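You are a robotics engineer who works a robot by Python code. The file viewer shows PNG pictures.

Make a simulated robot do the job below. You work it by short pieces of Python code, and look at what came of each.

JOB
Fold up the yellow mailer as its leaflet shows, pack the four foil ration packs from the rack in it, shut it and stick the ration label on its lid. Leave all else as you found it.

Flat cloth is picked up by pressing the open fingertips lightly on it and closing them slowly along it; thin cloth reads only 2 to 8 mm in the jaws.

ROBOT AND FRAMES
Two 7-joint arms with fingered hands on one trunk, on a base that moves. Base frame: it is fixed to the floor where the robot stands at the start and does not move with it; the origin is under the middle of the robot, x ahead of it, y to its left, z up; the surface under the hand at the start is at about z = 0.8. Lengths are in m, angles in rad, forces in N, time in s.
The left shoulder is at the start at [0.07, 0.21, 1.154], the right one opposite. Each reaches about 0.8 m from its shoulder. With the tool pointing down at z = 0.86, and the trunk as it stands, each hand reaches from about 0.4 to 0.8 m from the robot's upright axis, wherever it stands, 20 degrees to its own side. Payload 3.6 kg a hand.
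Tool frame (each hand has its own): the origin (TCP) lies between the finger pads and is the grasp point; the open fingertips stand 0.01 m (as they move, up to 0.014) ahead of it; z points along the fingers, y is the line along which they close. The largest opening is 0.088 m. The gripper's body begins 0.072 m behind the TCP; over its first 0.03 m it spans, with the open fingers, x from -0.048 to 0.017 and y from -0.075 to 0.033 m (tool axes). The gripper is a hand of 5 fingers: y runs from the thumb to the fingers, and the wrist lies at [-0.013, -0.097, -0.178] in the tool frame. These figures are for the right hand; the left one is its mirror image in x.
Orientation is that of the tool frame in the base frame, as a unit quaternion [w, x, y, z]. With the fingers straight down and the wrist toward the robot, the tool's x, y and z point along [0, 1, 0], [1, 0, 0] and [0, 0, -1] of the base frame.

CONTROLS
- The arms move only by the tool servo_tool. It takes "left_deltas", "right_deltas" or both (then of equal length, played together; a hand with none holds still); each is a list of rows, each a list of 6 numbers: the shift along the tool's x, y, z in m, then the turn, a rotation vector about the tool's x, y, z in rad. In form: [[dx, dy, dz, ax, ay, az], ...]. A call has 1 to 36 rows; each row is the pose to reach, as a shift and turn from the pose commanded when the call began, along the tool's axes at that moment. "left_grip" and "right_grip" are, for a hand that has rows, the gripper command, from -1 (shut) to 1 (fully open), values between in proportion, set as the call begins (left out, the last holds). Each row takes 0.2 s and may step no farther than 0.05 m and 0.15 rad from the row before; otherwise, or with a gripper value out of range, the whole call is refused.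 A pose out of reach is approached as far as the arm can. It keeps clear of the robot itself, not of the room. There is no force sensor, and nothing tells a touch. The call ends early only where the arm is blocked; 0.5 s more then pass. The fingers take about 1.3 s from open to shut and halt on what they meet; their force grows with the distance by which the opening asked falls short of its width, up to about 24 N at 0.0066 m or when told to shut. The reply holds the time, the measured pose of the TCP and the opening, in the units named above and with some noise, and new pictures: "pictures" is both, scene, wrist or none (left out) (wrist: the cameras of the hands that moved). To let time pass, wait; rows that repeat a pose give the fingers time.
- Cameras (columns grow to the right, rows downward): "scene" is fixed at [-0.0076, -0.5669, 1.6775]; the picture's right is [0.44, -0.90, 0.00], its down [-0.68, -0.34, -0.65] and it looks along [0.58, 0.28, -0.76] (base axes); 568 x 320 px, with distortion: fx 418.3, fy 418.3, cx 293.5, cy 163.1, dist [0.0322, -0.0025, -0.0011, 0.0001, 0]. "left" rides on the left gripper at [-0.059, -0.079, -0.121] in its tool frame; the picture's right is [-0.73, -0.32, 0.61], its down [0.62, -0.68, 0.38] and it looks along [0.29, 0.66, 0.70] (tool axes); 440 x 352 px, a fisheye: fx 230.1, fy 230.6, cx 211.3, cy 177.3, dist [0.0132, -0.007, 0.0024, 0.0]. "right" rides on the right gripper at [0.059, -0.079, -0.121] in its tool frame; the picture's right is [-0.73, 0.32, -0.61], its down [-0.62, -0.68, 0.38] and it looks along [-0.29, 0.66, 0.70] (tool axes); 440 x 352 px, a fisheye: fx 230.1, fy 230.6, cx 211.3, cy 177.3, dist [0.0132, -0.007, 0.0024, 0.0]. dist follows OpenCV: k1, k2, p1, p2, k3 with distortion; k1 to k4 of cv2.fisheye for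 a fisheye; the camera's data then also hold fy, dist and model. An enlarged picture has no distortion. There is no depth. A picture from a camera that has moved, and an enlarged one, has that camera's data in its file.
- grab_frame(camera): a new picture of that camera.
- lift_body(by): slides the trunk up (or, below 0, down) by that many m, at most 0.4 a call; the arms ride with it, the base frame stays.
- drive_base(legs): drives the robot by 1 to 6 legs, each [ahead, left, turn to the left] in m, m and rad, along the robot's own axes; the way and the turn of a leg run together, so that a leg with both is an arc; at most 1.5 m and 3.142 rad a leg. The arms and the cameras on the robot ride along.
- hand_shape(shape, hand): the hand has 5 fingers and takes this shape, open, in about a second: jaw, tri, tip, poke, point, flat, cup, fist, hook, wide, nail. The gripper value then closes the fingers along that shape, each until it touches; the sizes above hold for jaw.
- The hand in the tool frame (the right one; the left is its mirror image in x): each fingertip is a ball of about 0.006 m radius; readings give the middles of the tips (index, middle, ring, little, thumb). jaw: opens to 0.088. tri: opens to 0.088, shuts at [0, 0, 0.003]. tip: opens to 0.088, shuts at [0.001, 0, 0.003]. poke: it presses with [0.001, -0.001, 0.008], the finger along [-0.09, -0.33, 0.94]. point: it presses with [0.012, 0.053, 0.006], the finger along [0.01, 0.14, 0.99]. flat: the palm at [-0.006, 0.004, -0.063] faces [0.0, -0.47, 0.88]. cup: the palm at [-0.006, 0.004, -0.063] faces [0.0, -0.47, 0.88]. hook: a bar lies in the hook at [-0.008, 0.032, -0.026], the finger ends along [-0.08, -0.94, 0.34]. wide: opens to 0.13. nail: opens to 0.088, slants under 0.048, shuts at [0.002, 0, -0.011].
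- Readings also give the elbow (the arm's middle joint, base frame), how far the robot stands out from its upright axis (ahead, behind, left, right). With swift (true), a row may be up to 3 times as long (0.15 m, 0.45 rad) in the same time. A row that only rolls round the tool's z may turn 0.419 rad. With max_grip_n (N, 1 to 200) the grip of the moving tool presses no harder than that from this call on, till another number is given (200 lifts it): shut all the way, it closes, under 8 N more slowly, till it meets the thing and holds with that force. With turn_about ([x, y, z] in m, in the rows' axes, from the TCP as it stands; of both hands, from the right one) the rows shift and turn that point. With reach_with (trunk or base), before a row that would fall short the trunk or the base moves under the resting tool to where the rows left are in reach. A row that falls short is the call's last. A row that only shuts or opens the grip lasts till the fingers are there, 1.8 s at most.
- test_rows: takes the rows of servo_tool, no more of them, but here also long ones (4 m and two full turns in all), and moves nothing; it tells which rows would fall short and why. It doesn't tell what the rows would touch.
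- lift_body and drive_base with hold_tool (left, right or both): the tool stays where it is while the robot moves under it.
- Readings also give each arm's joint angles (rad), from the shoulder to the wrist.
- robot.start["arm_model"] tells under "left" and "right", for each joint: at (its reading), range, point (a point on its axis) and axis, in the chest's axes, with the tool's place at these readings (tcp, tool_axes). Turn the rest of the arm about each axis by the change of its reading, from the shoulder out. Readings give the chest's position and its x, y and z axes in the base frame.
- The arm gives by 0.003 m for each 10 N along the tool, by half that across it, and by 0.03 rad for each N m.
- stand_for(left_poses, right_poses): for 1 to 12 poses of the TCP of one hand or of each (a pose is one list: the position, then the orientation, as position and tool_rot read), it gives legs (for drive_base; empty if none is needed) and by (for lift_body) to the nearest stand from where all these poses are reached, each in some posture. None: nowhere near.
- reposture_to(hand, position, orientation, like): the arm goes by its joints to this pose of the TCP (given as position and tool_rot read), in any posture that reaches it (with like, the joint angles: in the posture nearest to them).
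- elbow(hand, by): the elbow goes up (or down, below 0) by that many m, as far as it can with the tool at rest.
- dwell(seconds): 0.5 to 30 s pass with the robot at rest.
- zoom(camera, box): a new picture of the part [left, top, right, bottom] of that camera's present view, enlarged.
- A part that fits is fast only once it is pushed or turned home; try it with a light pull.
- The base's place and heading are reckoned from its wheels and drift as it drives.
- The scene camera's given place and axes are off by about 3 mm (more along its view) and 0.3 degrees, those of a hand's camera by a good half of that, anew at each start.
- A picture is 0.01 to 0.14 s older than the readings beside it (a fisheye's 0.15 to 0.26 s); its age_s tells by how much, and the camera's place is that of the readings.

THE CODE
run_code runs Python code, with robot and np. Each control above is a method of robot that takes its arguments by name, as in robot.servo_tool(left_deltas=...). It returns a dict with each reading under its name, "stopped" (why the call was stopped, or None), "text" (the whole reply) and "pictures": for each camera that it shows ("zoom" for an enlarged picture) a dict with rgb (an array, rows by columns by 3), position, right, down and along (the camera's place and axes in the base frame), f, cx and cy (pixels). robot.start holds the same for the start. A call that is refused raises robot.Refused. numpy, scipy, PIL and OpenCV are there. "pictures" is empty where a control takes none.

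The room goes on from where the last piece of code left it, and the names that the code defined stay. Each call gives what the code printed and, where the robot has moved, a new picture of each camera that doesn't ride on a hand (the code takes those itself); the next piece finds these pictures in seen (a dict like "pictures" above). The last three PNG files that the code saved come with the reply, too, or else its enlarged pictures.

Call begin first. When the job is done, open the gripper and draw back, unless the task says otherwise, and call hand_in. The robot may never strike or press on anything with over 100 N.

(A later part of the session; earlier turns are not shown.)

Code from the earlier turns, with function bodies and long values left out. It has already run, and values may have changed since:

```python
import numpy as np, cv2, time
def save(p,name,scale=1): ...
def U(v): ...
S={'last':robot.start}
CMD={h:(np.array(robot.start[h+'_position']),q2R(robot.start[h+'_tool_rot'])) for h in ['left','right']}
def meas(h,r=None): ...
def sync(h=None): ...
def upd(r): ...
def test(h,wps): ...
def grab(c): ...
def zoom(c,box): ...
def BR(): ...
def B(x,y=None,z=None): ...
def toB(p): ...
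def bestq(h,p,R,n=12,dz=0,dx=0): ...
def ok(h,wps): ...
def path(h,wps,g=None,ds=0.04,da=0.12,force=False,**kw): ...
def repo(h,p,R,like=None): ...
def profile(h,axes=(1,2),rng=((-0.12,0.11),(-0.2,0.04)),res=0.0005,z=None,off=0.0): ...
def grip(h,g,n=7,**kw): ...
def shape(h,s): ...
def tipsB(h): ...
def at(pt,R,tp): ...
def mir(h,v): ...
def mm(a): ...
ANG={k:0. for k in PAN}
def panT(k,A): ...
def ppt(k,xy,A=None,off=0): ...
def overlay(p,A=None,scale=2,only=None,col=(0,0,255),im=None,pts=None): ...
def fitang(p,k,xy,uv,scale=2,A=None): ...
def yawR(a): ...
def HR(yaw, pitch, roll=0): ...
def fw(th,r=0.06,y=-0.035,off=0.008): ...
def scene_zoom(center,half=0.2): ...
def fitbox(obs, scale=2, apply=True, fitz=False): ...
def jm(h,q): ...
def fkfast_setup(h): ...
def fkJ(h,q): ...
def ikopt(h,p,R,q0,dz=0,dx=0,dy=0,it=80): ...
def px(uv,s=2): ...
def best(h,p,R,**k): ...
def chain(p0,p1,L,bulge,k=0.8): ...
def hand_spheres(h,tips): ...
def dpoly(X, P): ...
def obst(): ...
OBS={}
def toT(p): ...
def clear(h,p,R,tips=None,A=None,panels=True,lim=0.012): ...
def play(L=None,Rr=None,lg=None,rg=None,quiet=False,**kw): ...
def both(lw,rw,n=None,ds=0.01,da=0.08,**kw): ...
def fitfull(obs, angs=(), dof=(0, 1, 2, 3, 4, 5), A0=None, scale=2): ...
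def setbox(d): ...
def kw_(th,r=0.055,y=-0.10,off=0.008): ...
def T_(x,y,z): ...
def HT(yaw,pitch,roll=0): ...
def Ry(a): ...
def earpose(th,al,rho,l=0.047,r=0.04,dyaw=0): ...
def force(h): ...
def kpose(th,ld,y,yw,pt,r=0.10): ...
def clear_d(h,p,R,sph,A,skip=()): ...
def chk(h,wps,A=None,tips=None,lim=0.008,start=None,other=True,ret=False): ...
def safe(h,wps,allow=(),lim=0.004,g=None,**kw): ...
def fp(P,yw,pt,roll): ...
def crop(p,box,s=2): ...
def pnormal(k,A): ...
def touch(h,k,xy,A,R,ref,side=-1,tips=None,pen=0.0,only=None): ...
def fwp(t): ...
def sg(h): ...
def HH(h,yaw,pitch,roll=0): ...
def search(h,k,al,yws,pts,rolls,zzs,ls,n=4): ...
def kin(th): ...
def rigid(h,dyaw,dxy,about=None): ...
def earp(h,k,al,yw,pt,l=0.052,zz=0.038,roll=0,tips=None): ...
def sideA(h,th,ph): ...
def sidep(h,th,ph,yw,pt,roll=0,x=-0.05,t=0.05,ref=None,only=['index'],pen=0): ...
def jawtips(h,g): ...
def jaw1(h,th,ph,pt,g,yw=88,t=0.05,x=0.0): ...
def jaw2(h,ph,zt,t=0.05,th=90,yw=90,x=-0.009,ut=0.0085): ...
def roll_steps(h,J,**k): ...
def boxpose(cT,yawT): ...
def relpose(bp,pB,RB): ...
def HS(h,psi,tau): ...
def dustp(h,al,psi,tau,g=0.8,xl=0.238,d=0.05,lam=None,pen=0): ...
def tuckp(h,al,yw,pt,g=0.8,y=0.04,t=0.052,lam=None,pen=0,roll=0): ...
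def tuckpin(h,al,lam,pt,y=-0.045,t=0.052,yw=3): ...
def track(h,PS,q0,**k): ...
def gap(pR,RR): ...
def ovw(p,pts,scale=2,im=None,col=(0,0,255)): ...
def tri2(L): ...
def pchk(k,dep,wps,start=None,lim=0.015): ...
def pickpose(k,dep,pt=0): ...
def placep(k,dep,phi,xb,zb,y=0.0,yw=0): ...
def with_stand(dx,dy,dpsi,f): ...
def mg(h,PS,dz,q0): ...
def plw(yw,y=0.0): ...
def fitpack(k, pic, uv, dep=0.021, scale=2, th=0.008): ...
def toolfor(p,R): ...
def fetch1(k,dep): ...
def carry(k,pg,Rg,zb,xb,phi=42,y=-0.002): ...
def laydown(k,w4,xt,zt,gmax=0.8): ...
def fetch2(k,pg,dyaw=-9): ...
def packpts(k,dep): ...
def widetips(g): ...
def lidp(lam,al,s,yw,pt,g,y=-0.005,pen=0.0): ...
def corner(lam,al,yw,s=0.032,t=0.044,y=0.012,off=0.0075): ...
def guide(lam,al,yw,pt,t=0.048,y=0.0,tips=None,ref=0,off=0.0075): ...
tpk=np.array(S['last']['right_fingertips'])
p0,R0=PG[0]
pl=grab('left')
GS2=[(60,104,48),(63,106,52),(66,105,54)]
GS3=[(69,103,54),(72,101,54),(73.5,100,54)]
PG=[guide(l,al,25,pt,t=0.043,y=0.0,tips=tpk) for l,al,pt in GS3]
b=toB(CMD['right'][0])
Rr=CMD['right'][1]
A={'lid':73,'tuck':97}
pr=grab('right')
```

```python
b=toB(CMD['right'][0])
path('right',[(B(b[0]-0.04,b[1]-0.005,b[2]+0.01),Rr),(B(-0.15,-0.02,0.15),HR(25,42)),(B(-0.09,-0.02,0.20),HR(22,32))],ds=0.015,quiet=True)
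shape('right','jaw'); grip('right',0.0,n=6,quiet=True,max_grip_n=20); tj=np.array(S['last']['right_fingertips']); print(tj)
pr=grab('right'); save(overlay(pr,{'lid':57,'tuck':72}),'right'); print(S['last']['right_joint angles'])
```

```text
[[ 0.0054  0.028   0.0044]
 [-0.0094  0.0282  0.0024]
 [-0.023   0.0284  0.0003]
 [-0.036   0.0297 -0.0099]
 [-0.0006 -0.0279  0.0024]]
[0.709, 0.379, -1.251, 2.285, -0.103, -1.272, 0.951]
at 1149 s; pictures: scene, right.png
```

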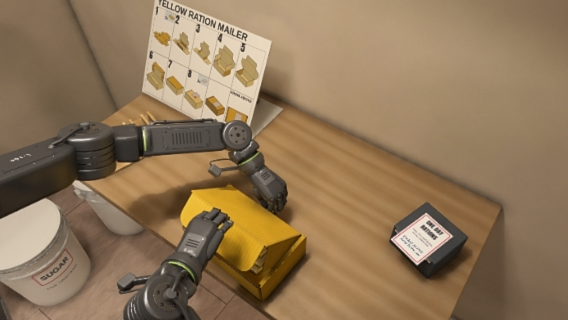

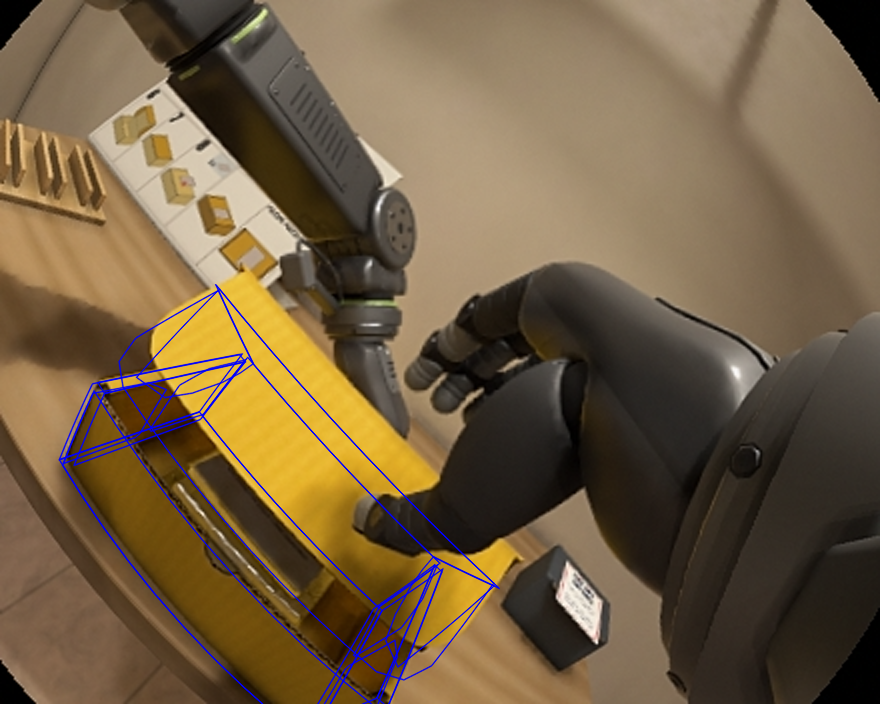

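```python
obs=[(pr,'lid',(293,104),(246,270)),(pr,'lid',(293,-104),(519,559)),(pr,'tuck',(360,88),(150,345)),(pr,'tuck',(360,-88),(420,648)),(pr,'F',(-148,112),(102,388))]
d,a=fitfull(obs,angs=('lid','tuck'),dof=(),A0={'lid':50,'tuck':72}); ANG.update({'lid':a['lid'],'tuck':a['tuck']})
def thumbp(lam,al,yw,pt,t=0.042,y=-0.002,off=0.008):
    A={**ANG,'lid':lam,'tuck':al}; R=HR(yw,pt); return at(ppt('tuck',[0.293+t,y],A,-off),R,tj[4]),R
def ftlid(p,R,lam):
    T=panT('lid',{**ANG,'lid':lam}); L=(toB(tj[:3]@R.T+p)-T[:3,3])@T[:3,:3]; return np.c_[0.293-L[:,0],-L[:,2]-0.0075].round(4).ravel()
l0,a0=a['lid'],a['tuck']
GS=[(l0,a0,20),(55,80,22),(58,92,26),(60,105,30),(64,105,34),(68,104,37),(72,102,39)]
PG=[thumbp(l,al,14,pt) for l,al,pt in GS]
for (l,al,pt),(p,R) in zip(GS,PG):
    A={**ANG,'lid':l,'tuck':al}; print(round(l),round(al),toB(p).round(3),ftlid(p,R,l),clear('right',p,R,A=A,lim=0.012),round(float(best('right',p,R)[2]),2))
p0,R0=PG[0]; wr=[(p0+[0,0,0.02],R0),(p0+[0,0,0.003],R0)]
chk('right',wr,lim=0.015); print(test('right',wr+PG).split('\n')[0])
```

```text
mm [0. 0. 0.] deg [0. 0. 0.] {'lid': 49.6, 'tuck': 76.3} res [-4. -5.  2.  2. -0.  1.  1. -1. -7.  2.]
50 76 [-0.044  0.005  0.168] [0.0077 0.0001 0.0087 0.0037 0.0094 0.0071] lid:index0 tuck:thumb0 0.11
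55 80 [-0.05   0.005  0.152] [ 0.0129 -0.0024  0.0142  0.001   0.0151  0.0042] lid:index-3 tuck:thumb0 0.07
58 92 [-0.048  0.004  0.139] [ 0.0207 -0.004   0.022  -0.0008  0.0231  0.0023] lid:index-4 tuck:thumb0 0.11
60 105 [-0.042  0.004  0.13 ] [ 0.0287 -0.0033  0.0301 -0.0002  0.0311  0.0027] lid:index-3 tuck:thumb0 0.2
64 105 [-0.046  0.004  0.122] [ 0.0286 -0.0031  0.0301 -0.0003  0.0313  0.0025] lid:index-3 tuck:thumb0 0.28
68 104 [-0.049  0.004  0.113] [ 0.0287 -0.0034  0.0303 -0.0008  0.0316  0.0017] lid:index-4 tuck:thumb0 0.34
72 102 [-0.052  0.003  0.104] [ 0.0288 -0.0043  0.0306 -0.0019  0.032   0.0005] F:thumb3 lid:index-5 tuck:thumb0 0.39
chk right lid:index2@2.0 tuck:thumb2@2.0
every row is in reach
at 1149 s; pictures: scene
```

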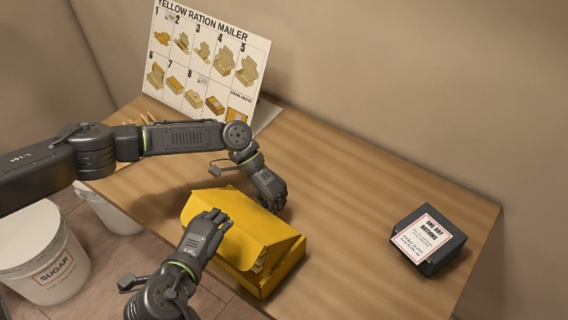

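```python
GS=[(l0,a0,23),(55,82,26),(58,93,30),(60,105,33),(64,105,37),(68,104,40),(71,103,43)]
PG=[thumbp(l,al,14,pt) for l,al,pt in GS]
print([ftlid(p,R,l)[1] for (l,al,pt),(p,R) in zip(GS,PG)])
p0,R0=PG[0]; wr=[(p0+[0,0,0.02],R0),(p0+[0,0,0.003],R0)]
print(test('right',wr+PG).split('\n')[0])
path('right',wr,ds=0.012,quiet=True); force('right')
path('right',PG[:5],ds=0.004,da=0.04,quiet=True); force('right'); force('left'); print(tipsB('right')[[0,4]])
A={'lid':64,'tuck':105}
pr=grab('right'); save(overlay(pr,A),'right'); save(zoom('scene',[170,170,330,310]),'z',2)
```

```text
[np.float64(0.0015), np.float64(-0.0009), np.float64(-0.0021), np.float64(-0.0018), np.float64(-0.0016), np.float64(-0.0019), np.float64(-0.0018)]
every row is in reach
right err(box) [1.8 0.6 0.9] rot [ 0.001  0.006 -0.   ]
right err(box) [-1.  -1.8  1.5] rot [ 0.005  0.011 -0.002]
left err(box) [-0.2  0.1  1.7] rot [0. 0. 0.]
[[-0.0246  0.013   0.1377]
 [-0.068  -0.0037  0.1061]]
at 1155 s; pictures: scene, right.png, z.png
```

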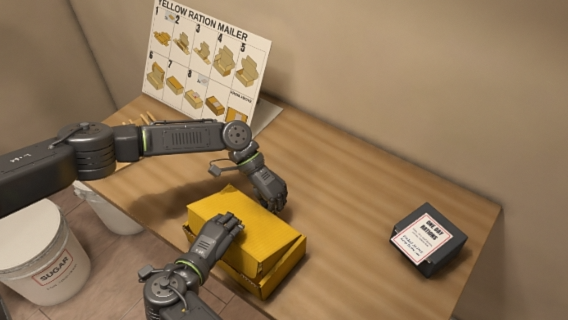

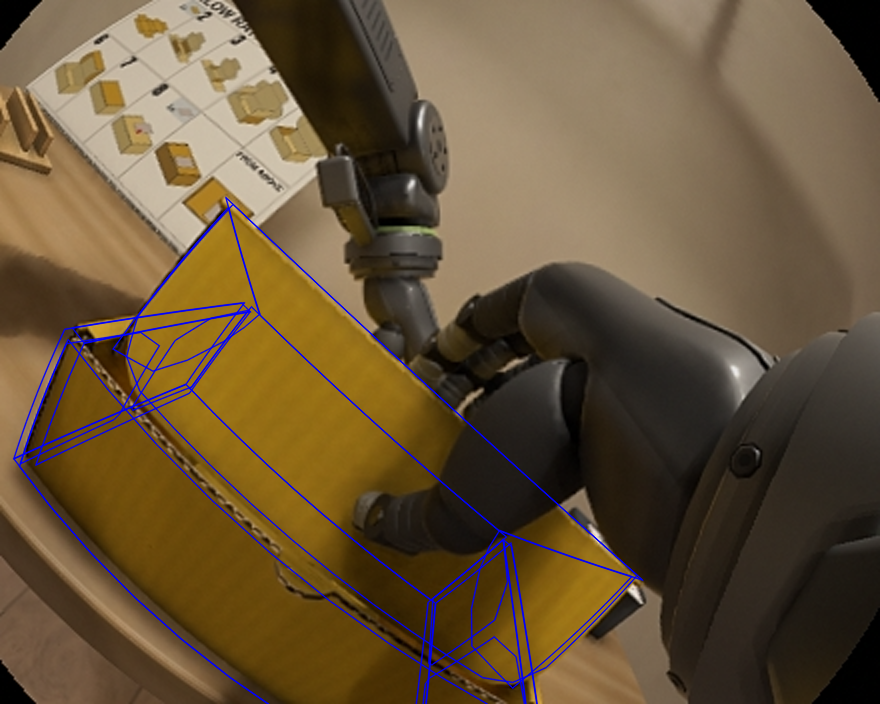

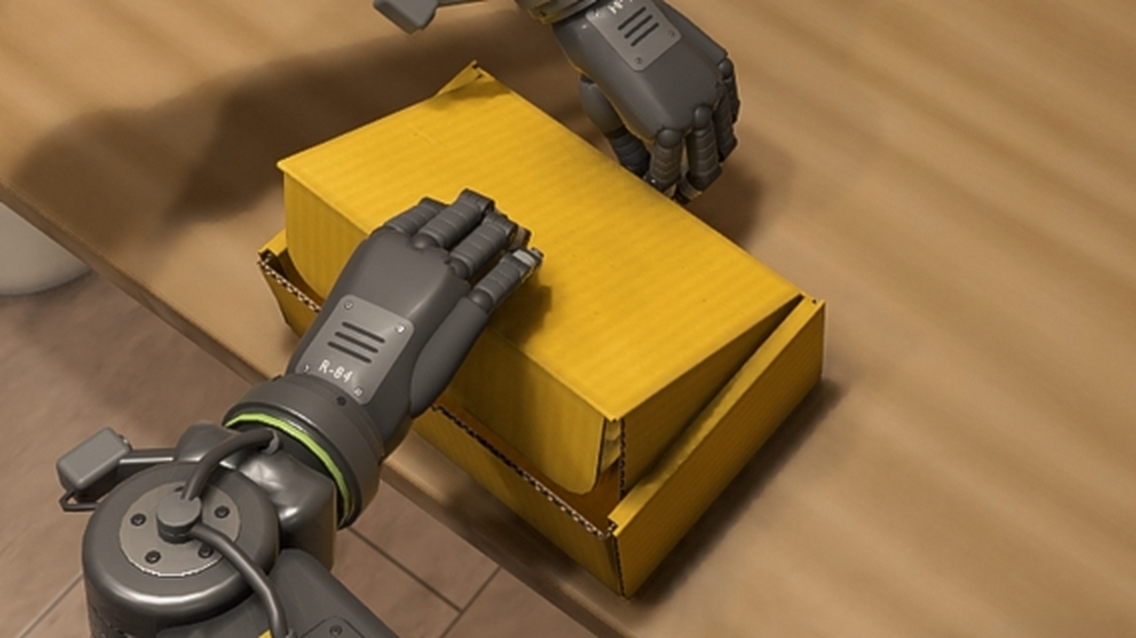

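```python
GS=[(65,108,39),(68,106,41),(71,104,43)]
PG=[thumbp(l,al,14,pt) for l,al,pt in GS]
path('right',PG,ds=0.003,da=0.04,quiet=True); force('right'); print(tipsB('right')[[0,4]])
A={'lid':71,'tuck':101}
pr=grab('right'); save(overlay(pr,A),'right'); save(zoom('scene',[170,170,330,310]),'z',2); save(zoom('right',[60,180,220,340]),'z2',2)
```

```text
right err(box) [ 0.  -0.2 -1. ] rot [-0.002  0.007  0.002]
[[-0.0303  0.014   0.1223]
 [-0.0703 -0.0024  0.0866]]
at 1157 s; pictures: scene, right.png, z.png, z2.png
```

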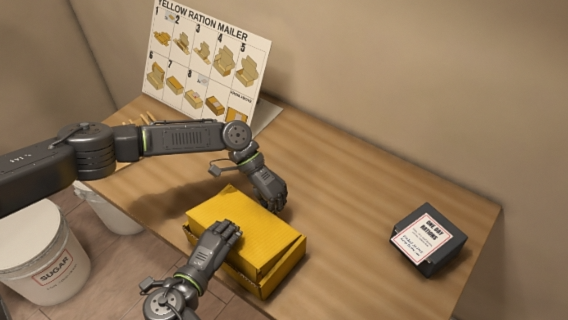

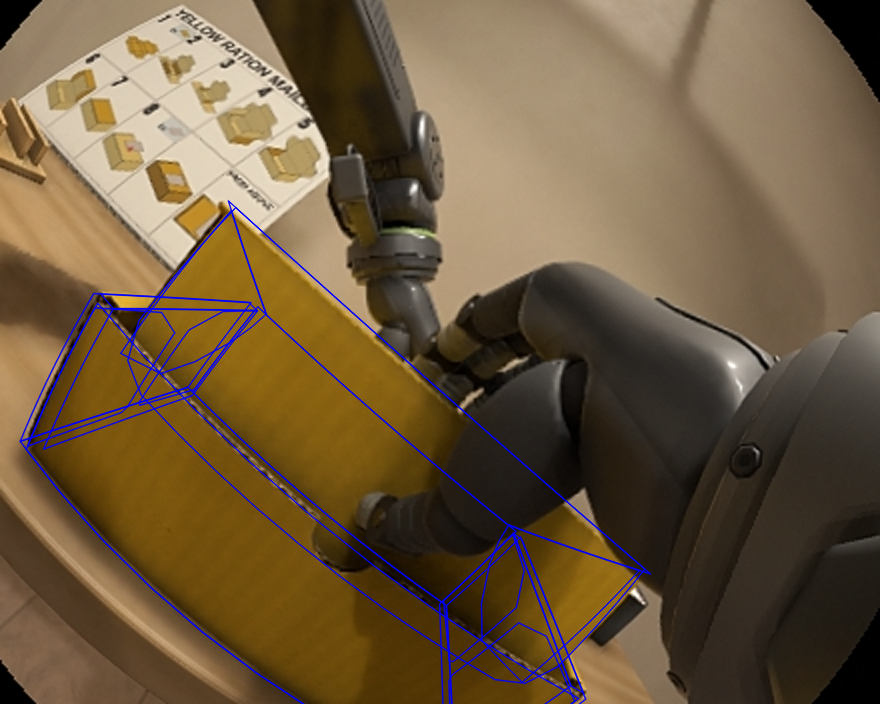

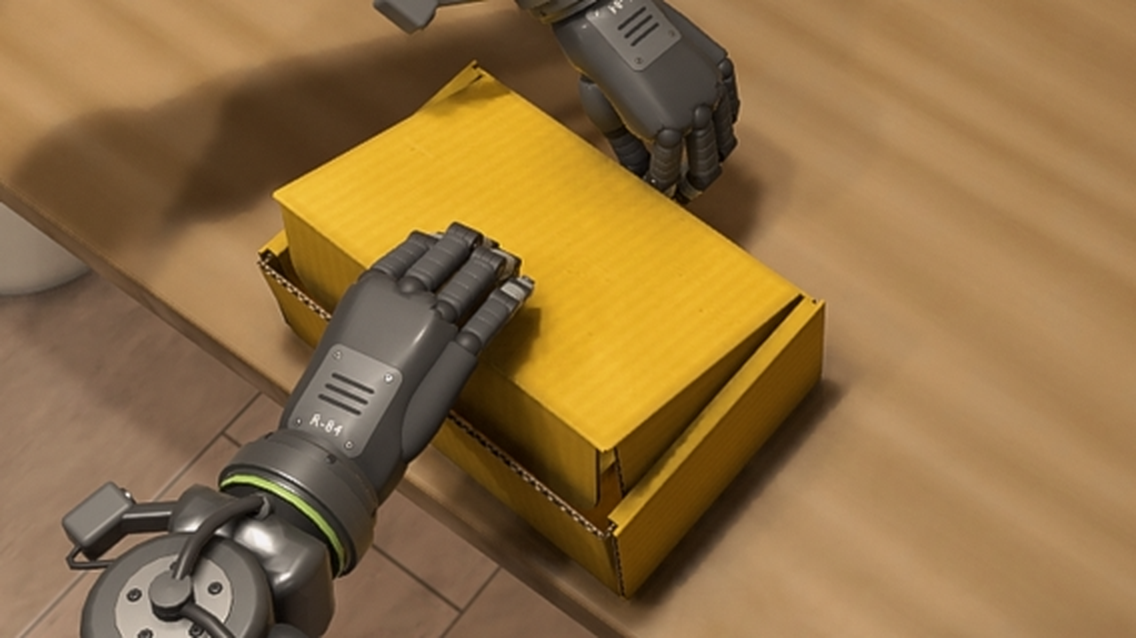

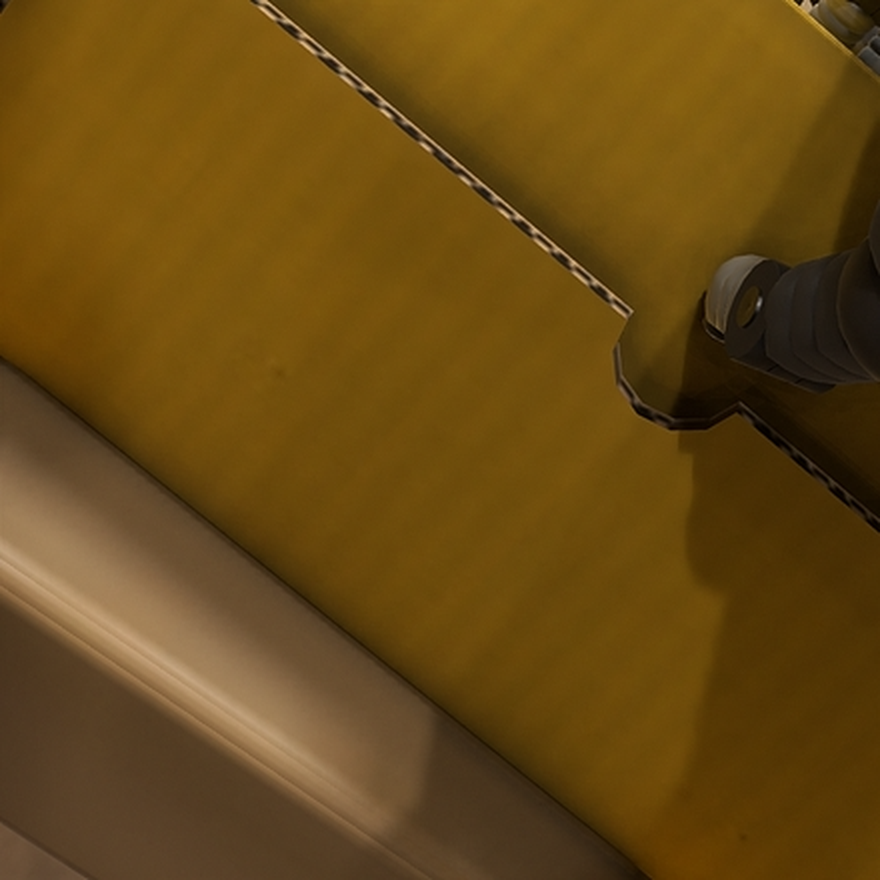

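```python
def pressp(lam,pt,tips,s=0.029,y=0.014,yw=14,off=0.0072):
    A={**ANG,'lid':lam}; R=HR(yw,pt); return at(ppt('lid',[0.293-s,y],A,-off),R,tips[0]),R
W1=[pressp(72.5,33,tj),pressp(73.5,22,tj)]
for p,R in W1: print(toB(p+R@tj[4]).round(3))
path('right',W1,ds=0.004,da=0.04,quiet=True)
for g in (0.25,0.5):
    t_=jawtips('right',g); path('right',[pressp(74,22,t_)]*2,g=g,ds=0.005,quiet=True)
t5=np.array(S['last']['right_fingertips']); print(tipsB('right')[[0,1,4]])
W2=[pressp(l,20,t5) for l in (78,82,86,89)]
for l,(p,R) in zip((78,82,86,89),W2): print(clear('right',p,R,A={'lid':l,'tuck':92},lim=0.012))
path('right',W2,ds=0.003,quiet=True); force('right'); print(tipsB('right')[[0,1,4]])
A={'lid':89,'tuck':88}
pr=grab('right'); save(overlay(pr,A),'right'); save(zoom('scene',[170,170,330,310]),'z',2)
```

```text
[-0.074 -0.003  0.092]
[-0.079 -0.005  0.1  ]
[[-0.0257  0.0132  0.121 ]
 [-0.0239 -0.0006  0.121 ]
 [-0.0974 -0.0097  0.0912]]
lid:index0
lid:index-1
lid:index-1
lid:index-1
right err(box) [ 0.7 -1.4  3. ] rot [ 0.001  0.004 -0.002]
[[-0.0395  0.0115  0.0913]
 [-0.0343 -0.0014  0.092 ]
 [-0.109  -0.0105  0.0653]]
at 1165 s; pictures: scene, right.png, z.png
```

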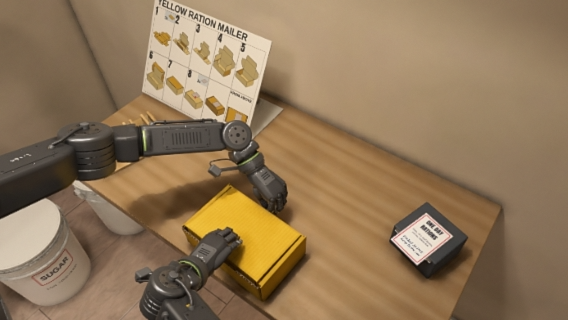

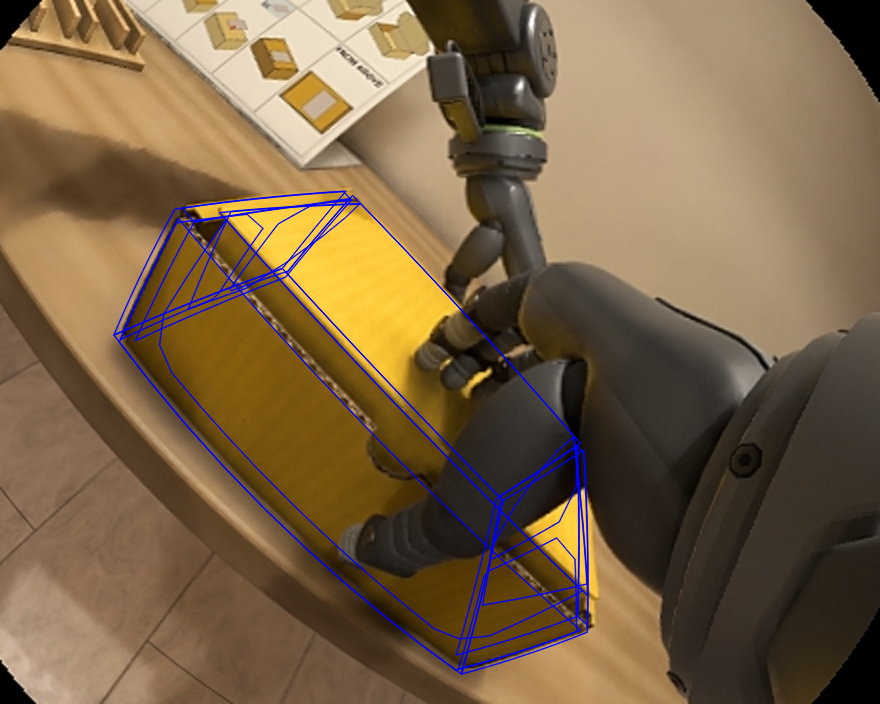

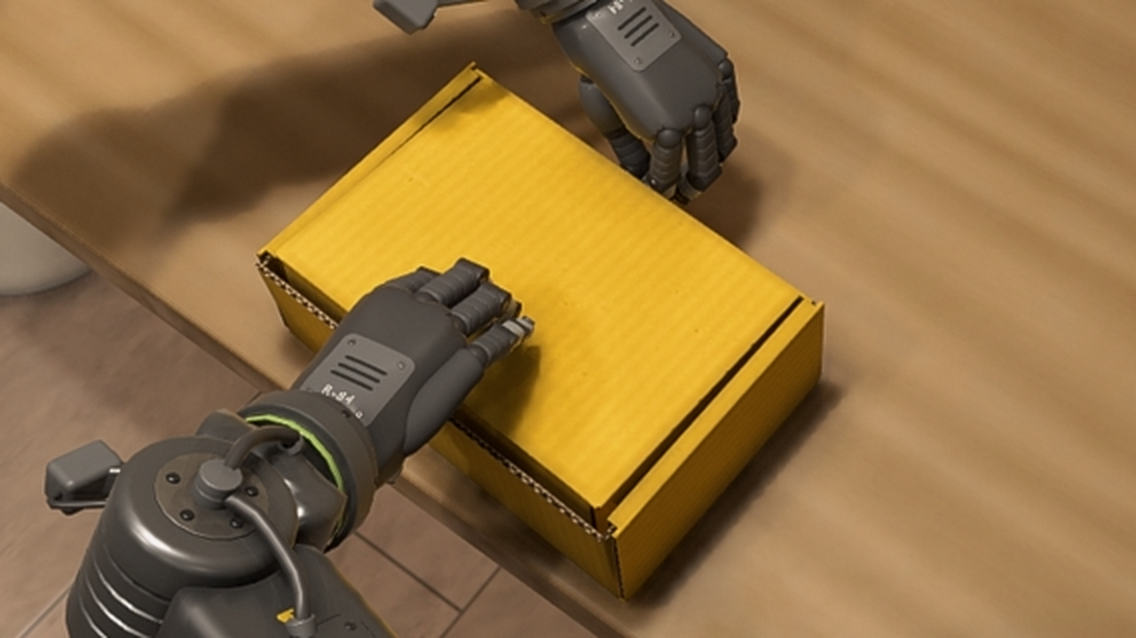

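```python
b=toB(CMD['right'][0]); Rr=CMD['right'][1]
for i in range(1,9):
    path('right',[(B(b[0],b[1],b[2]-0.003*i),Rr)],ds=0.003,quiet=True)
    e=(meas('right')[0]-CMD['right'][0])[2]; print(i,tipsB('right')[[0,1],2],round(e,4))
    if e>0.0075: break
save(zoom('scene',[170,170,330,310]),'z',2); pr=grab('right'); save(overlay(pr,{'lid':92,'tuck':86}),'right')
```

```text
1 [0.0868 0.0869] 0.0019
2 [0.083  0.0842] 0.0011
3 [0.0815 0.0826] 0.0026
4 [0.0783 0.0793] 0.0022
5 [0.0796 0.0806] 0.0063
6 [0.0792 0.0802] 0.008
at 1168 s; pictures: scene, z.png, right.png
```

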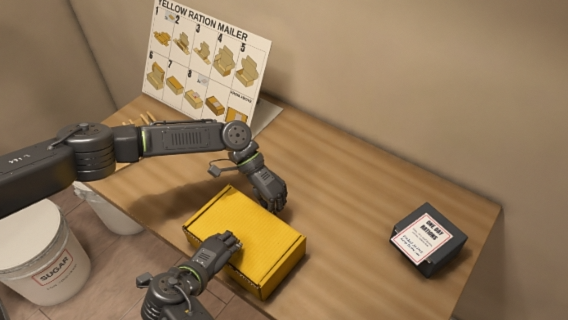

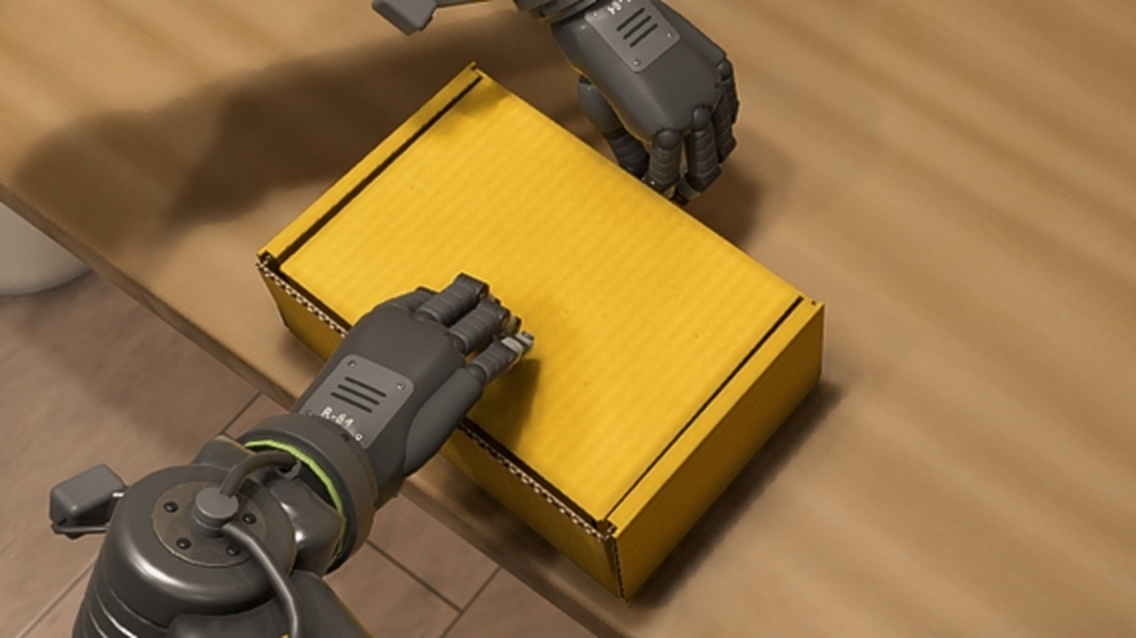

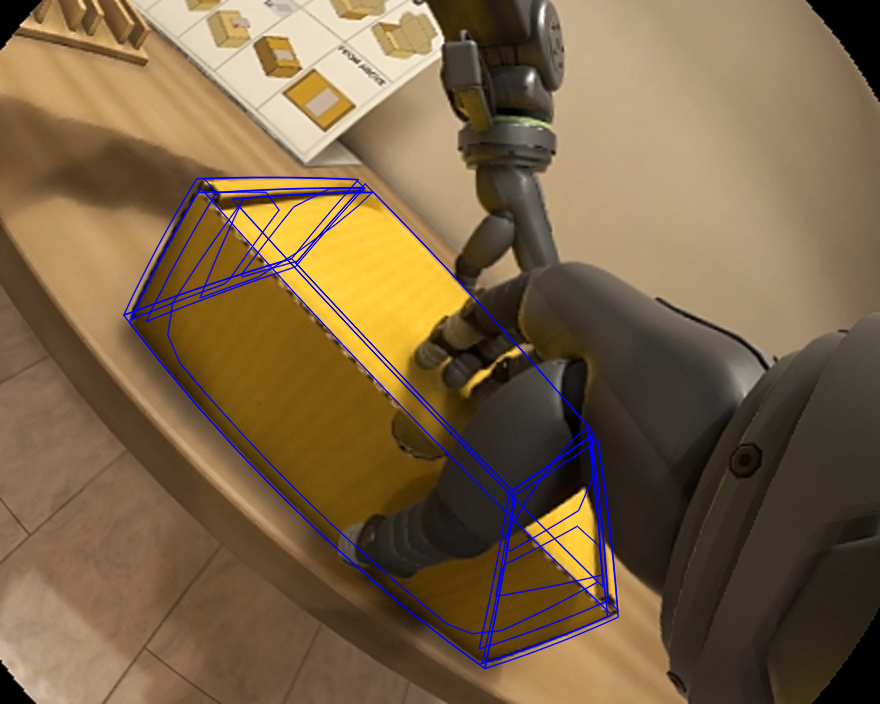

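```python
r=robot.dwell(seconds=20)
upd(r) if 'upd' in globals() else None
print(r['text'][:1500])
import inspect
```

```text
time: 1188.3
left_position: [0.4601, -0.2629, 0.8473]
left_tool_rot: [0.063, 0.991, -0.107, -0.051]
left_opening: 0.0003
left_shape: jaw
left_fingertips: [[-0.0064, 0.0018, 0.003], [0.0091, 0.0013, 0.0024], [0.0229, 0.0032, -0.0005], [0.036, 0.0031, -0.0098], [0.0006, -0.002, 0.0024]]
left_joint angles: [1.08, 0.51, -1.283, 0.887, 2.018, -1.075, -1.29]
left_elbow: [0.2905, 0.0215, 1.0916]
right_position: [0.3012, -0.2316, 0.8702]
right_tool_rot: [0.129, 0.683, 0.706, 0.133]
right_opening: 0.0659
right_shape: jaw
right_fingertips: [[0.0054, 0.0391, 0.0035], [-0.0093, 0.0387, 0.0033], [-0.0232, 0.0394, 0.0], [-0.0357, 0.0393, -0.0123], [-0.0001, -0.0395, 0.0028]]
right_joint angles: [0.883, 0.271, -1.637, 1.909, -0.127, -1.269, 1.379]
right_elbow: [0.0317, -0.5171, 1.0221]
trunk travel left (down, up): [-0.75, 0.19]
robot x, y, heading: [-0.1379, -0.1508, -0.416]
stands out: [0.652, 0.267, 0.405, 0.316]
chest position: [-0.1381, -0.1525, 1.2149]
chest axes: [[0.9143, -0.405, -0.0012], [0.405, 0.9143, -0.0003], [0.0012, -0.0003, 1.0]]
at 1188 s; pictures: scene
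```

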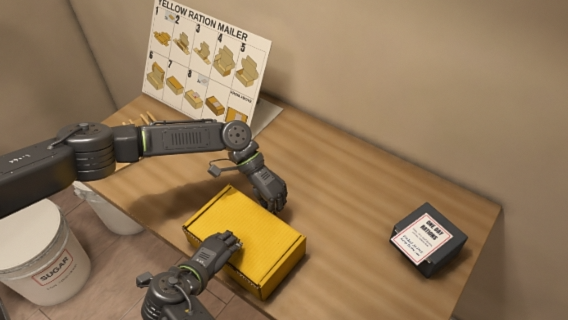

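```python
ANG.update(lid=92.5,tuck=86,dL=88,dR=88)
print(ANG)
p,R=CMD['right']; print(toB(p), toB(meas('right')[0]))
path('right',[(p+[0,0,0.012],R)],ds=0.004)
path('right',[(p+[0,0,0.06]+BR()@np.array([-0.02,0,0]),R)],ds=0.012)
robot.dwell(seconds=3)
z=scene_zoom(B(0,0,0.04),0.2); save(z,'a',1.5)
w=grab('right'); save(w,'b',2)
```

```text
{'base': 0.0, 'F': 89, 'K': 88, 'lid': 92.5, 'tuck': 86, 'eFL': 90, 'eKL': 90, 'dL': 88, 'sL': 90, 'rL': 90, 'iL': 90, 'eFR': 90, 'eKR': 90, 'dR': 88, 'sR': 90, 'rR': 90, 'iR': 90}
[-0.0745 -0.0003  0.0603] [-0.0733 -0.0024  0.0702]
right at [ 0.3001 -0.2332  0.873 ] err [-0.0003 -0.0039  0.0007] rot err [-0.001  0.004 -0.002] open 0.0617 t 1189.5
right at [ 0.2808 -0.2274  0.9214] err [-0.0001 -0.0023  0.0011] rot err [0.001 0.004 0.001] open 0.0656 t 1191.2
at 1194 s; pictures: scene, a.png, b.png
```

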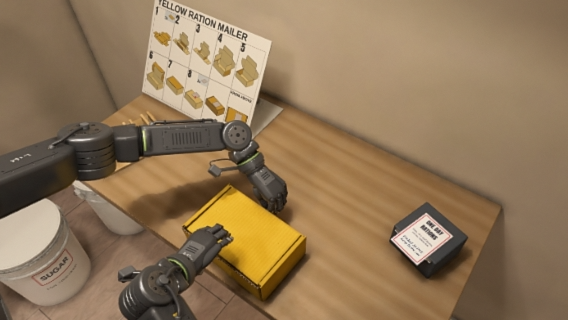

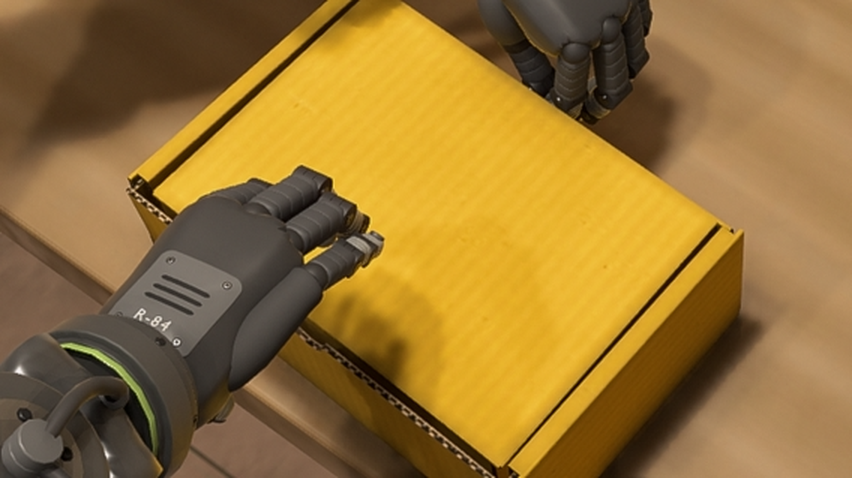

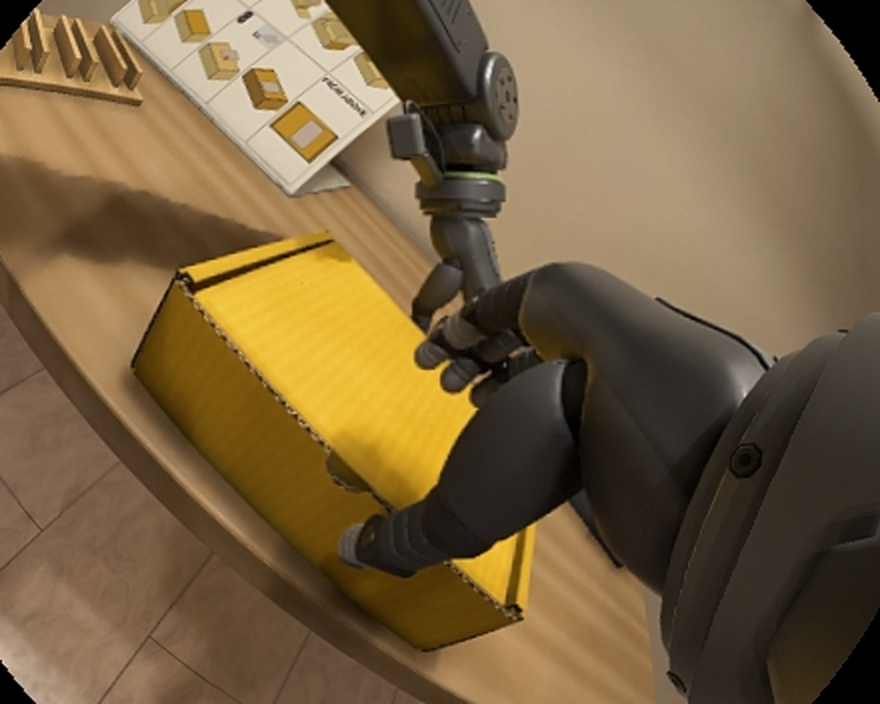

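```python
Rl=CMD['left'][1]
print(toB(CMD['left'][0]))
wps=[(B(0.105,0,0.05),Rl),(B(0.112,0.01,0.12),Rl),(B(0.09,0.17,0.16),Rl)]
chk('left',wps)
path('left',wps,ds=0.025)
z=zoom('scene',[135,55,275,135]); save(z,'a',1.5)
z=zoom('scene',[370,190,490,290]); save(z,'b',1.5)
```

```text
[ 0.0903 -0.001   0.0466]
chk left K:index7@0.5 lid:index7@0.5
left at [ 0.4972 -0.0968  0.9602] err [0.0001 0.0006 0.0002] rot err [0. 0. 0.] open 0.0003 t 1196.9
at 1197 s; pictures: scene, a.png, b.png
```

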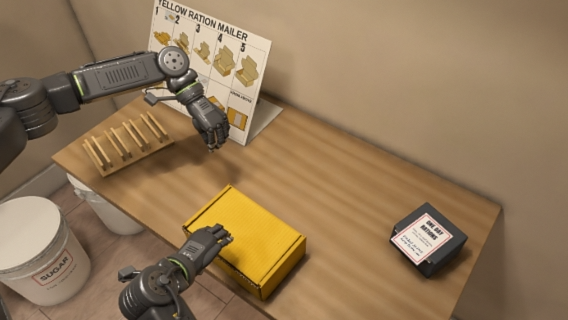

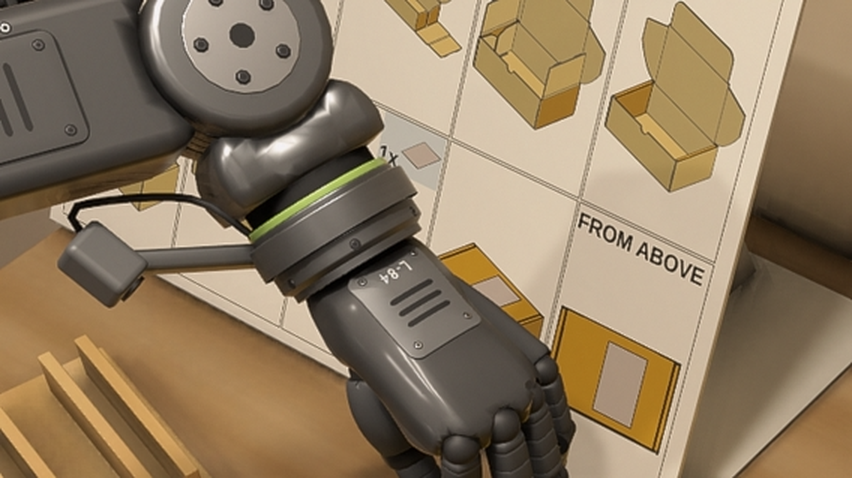

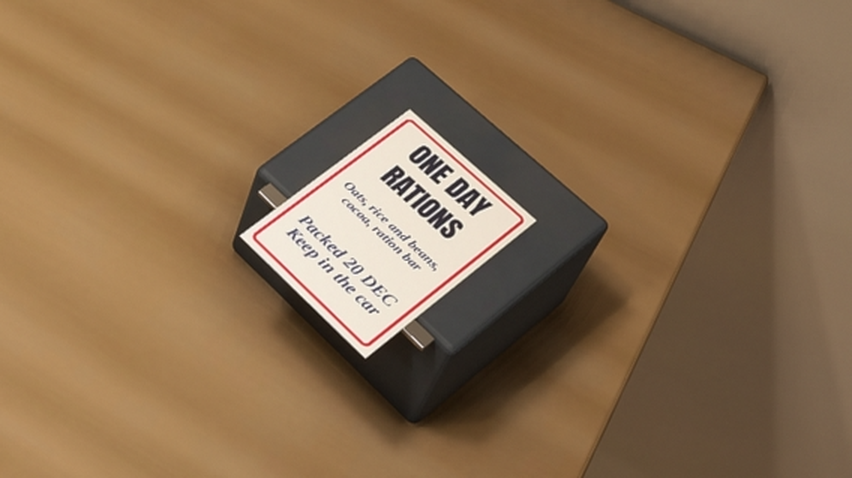

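```python
print(OBS)
for h in ('left','right'):
    print(h,[(np.round(j['range'],2).tolist()) for j in robot.start['arm_model'][h]['joints']] if isinstance(robot.start['arm_model'][h],dict) and 'joints' in robot.start['arm_model'][h] else robot.start['arm_model'][h])
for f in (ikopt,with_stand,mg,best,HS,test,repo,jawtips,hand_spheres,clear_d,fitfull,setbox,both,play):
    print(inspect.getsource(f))
Rl=HH('left',50,10,0)
wps=[(B(-0.04,0.30,0.20),Rl)]
chk('left',wps); print(test('left',wps))
R1=HR(10,35)
th=np.array([0,-0.05,0.001])
wps=[(at((-0.105,0,0.10),R1,th),R1),(at((-0.10,0,0.042),R1,th),R1),(at((-0.04,0,0.042),R1,th),R1)]
chk('right',wps[:2],tips=jawtips('right',1)); print(test('right',wps))
```

```text
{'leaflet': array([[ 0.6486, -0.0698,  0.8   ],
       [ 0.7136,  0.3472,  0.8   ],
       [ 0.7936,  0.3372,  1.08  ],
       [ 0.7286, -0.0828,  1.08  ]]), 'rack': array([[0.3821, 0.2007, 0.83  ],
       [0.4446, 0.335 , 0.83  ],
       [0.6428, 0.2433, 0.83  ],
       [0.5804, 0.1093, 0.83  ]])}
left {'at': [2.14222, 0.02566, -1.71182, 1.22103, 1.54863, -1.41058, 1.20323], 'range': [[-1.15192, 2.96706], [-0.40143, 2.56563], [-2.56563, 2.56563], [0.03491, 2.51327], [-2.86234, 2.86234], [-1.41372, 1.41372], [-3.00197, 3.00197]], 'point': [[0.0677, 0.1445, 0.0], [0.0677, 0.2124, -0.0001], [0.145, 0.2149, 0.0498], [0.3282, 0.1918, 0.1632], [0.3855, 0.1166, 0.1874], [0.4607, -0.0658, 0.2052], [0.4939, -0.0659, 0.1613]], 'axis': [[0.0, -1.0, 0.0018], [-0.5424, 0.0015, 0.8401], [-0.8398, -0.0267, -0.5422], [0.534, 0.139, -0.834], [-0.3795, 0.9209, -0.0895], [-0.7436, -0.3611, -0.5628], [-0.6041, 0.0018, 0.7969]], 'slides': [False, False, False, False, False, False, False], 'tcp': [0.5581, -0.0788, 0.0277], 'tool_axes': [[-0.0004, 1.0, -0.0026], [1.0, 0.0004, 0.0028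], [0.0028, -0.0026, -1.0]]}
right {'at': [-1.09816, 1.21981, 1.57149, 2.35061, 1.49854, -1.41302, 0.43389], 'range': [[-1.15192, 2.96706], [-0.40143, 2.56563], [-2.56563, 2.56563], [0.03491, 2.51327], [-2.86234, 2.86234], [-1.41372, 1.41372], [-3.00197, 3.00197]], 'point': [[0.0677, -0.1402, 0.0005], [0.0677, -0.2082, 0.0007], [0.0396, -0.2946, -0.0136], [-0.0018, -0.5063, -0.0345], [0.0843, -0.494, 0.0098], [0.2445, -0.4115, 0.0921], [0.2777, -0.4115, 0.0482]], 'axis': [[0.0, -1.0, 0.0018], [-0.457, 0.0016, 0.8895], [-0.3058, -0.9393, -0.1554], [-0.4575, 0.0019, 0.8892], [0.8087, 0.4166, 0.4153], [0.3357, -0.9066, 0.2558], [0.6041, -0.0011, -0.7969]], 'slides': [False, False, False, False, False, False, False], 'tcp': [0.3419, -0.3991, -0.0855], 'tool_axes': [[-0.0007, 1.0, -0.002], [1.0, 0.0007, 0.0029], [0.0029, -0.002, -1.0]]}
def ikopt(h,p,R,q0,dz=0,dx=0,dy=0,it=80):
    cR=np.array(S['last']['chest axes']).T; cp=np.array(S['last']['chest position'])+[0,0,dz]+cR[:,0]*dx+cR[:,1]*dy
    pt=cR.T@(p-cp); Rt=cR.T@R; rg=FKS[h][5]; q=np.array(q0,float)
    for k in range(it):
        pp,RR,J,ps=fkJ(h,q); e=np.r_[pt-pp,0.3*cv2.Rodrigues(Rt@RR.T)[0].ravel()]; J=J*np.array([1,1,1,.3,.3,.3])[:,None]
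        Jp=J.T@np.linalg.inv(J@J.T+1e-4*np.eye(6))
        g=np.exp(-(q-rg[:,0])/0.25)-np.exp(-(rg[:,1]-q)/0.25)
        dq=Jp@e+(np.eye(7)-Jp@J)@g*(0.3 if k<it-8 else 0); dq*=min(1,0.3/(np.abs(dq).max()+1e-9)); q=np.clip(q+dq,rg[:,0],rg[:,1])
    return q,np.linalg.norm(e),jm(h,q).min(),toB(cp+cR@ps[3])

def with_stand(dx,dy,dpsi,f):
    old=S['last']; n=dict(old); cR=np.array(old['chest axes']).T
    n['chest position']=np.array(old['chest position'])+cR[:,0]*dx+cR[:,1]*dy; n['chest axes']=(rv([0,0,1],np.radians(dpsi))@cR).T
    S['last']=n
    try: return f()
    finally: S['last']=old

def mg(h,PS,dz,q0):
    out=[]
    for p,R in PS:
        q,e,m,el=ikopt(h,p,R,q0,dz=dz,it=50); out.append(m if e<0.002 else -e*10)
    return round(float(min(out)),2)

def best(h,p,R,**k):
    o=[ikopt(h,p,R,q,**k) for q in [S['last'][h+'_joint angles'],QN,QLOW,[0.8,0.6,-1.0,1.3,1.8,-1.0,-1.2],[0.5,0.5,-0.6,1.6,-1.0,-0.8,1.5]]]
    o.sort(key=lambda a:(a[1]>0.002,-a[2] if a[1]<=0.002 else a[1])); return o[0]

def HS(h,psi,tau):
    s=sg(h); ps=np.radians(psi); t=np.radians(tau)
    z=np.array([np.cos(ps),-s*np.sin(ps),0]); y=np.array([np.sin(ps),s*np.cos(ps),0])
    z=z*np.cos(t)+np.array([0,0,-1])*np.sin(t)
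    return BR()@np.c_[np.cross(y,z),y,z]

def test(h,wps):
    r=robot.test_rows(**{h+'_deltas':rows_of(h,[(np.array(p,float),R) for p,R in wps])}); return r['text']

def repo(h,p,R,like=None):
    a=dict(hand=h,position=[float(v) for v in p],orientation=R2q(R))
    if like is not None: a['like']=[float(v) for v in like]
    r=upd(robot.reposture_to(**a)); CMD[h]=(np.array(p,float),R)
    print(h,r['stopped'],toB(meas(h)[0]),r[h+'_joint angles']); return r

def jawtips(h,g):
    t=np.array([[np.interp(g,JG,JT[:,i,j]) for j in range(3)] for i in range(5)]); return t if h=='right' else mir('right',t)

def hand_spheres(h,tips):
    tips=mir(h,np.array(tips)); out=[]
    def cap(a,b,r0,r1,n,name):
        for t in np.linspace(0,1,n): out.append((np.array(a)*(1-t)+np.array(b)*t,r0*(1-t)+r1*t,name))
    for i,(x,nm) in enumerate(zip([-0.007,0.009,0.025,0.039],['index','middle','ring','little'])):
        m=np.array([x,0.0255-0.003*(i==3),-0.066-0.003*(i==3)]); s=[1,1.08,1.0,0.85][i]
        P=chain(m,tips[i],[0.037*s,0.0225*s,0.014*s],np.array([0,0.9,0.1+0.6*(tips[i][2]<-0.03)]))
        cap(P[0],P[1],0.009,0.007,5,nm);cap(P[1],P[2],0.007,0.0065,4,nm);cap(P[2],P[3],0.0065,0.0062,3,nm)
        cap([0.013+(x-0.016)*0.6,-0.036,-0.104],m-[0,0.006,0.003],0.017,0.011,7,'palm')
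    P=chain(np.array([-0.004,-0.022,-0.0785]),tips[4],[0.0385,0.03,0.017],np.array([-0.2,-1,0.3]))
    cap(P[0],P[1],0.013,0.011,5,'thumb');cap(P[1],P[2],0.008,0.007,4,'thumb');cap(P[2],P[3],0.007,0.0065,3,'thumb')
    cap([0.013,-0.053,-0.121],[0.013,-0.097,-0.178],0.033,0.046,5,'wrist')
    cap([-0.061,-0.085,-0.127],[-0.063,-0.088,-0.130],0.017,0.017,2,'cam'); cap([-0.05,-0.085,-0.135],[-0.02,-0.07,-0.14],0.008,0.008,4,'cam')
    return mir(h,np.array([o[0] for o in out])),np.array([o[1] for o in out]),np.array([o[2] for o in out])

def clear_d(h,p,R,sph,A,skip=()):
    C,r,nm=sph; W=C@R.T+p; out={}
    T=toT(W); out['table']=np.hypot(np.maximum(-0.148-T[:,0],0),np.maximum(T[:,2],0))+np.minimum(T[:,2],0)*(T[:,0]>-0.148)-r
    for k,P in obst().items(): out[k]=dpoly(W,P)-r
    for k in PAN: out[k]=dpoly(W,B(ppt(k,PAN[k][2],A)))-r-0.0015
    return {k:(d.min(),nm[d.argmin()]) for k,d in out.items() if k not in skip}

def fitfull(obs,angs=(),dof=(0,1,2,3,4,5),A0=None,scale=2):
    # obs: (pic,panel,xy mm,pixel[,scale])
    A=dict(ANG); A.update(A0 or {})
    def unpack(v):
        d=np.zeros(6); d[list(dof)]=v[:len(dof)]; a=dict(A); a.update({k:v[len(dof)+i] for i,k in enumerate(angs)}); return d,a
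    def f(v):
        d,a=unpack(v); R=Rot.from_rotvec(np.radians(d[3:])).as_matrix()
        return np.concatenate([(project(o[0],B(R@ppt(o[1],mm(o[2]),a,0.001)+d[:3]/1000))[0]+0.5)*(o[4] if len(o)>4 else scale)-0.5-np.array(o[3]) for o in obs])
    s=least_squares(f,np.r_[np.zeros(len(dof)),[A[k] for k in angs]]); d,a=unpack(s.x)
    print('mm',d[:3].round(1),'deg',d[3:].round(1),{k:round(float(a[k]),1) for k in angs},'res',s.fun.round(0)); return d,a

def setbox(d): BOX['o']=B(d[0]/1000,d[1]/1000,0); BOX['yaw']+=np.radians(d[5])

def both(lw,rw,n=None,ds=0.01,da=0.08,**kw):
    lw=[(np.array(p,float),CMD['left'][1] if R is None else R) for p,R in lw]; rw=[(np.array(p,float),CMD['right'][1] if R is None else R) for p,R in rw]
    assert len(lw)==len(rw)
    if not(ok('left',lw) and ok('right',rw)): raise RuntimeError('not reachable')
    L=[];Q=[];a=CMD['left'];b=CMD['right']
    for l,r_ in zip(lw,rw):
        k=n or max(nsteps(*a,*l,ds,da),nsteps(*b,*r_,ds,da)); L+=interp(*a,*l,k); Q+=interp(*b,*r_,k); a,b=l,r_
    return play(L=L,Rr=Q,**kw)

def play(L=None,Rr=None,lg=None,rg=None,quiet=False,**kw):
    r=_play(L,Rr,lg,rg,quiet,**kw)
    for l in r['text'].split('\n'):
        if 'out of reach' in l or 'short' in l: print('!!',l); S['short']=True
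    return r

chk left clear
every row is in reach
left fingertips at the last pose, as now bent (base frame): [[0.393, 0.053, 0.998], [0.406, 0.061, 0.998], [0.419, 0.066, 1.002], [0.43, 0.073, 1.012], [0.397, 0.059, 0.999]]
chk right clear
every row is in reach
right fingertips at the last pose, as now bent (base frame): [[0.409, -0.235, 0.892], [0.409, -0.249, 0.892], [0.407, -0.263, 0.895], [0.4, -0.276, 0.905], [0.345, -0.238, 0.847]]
at 1197 s; pictures: scene
```

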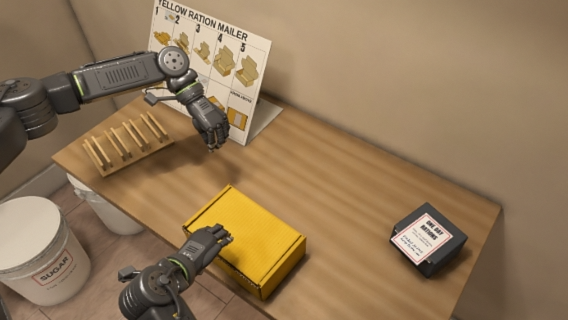

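```python
path('left',[(B(-0.04,0.30,0.20),Rl)])
path('right',wps[:2],g=1,ds=0.02)
w=grab('right'); save(w,'a',2)
path('right',[(at((-0.043,0,0.042),R1,th),R1)],ds=0.006)
path('right',[(at((-0.065,0,0.05),R1,th),R1),(at((-0.07,0,0.12),R1,th),R1)],ds=0.02)
w=grab('right'); save(w,'b',2)
z=zoom('scene',[135,55,275,160]); save(z,'c',1.5)
```

```text
left at [0.3991 0.0545 0.9999] err [ 0.0018 -0.0025 -0.0001] rot err [ 0.001 -0.    -0.006] open 0.0003 t 1198.7
right at [ 0.3158 -0.2266  0.8709] err [-0.0001 -0.0014 -0.0006] rot err [ 0.003  0.003 -0.005] open 0.083 t 1200.5
right at [ 0.3727 -0.2391  0.8725] err [ 0.001  -0.0019  0.001 ] rot err [ 0.004  0.008 -0.003] open 0.0871 t 1202.9
right at [ 0.3459 -0.231   0.95  ] err [0.0006 0.0005 0.0005] rot err [ 0.004  0.005 -0.003] open 0.086 t 1204.6
at 1205 s; pictures: scene, a.png, b.png, c.png
```

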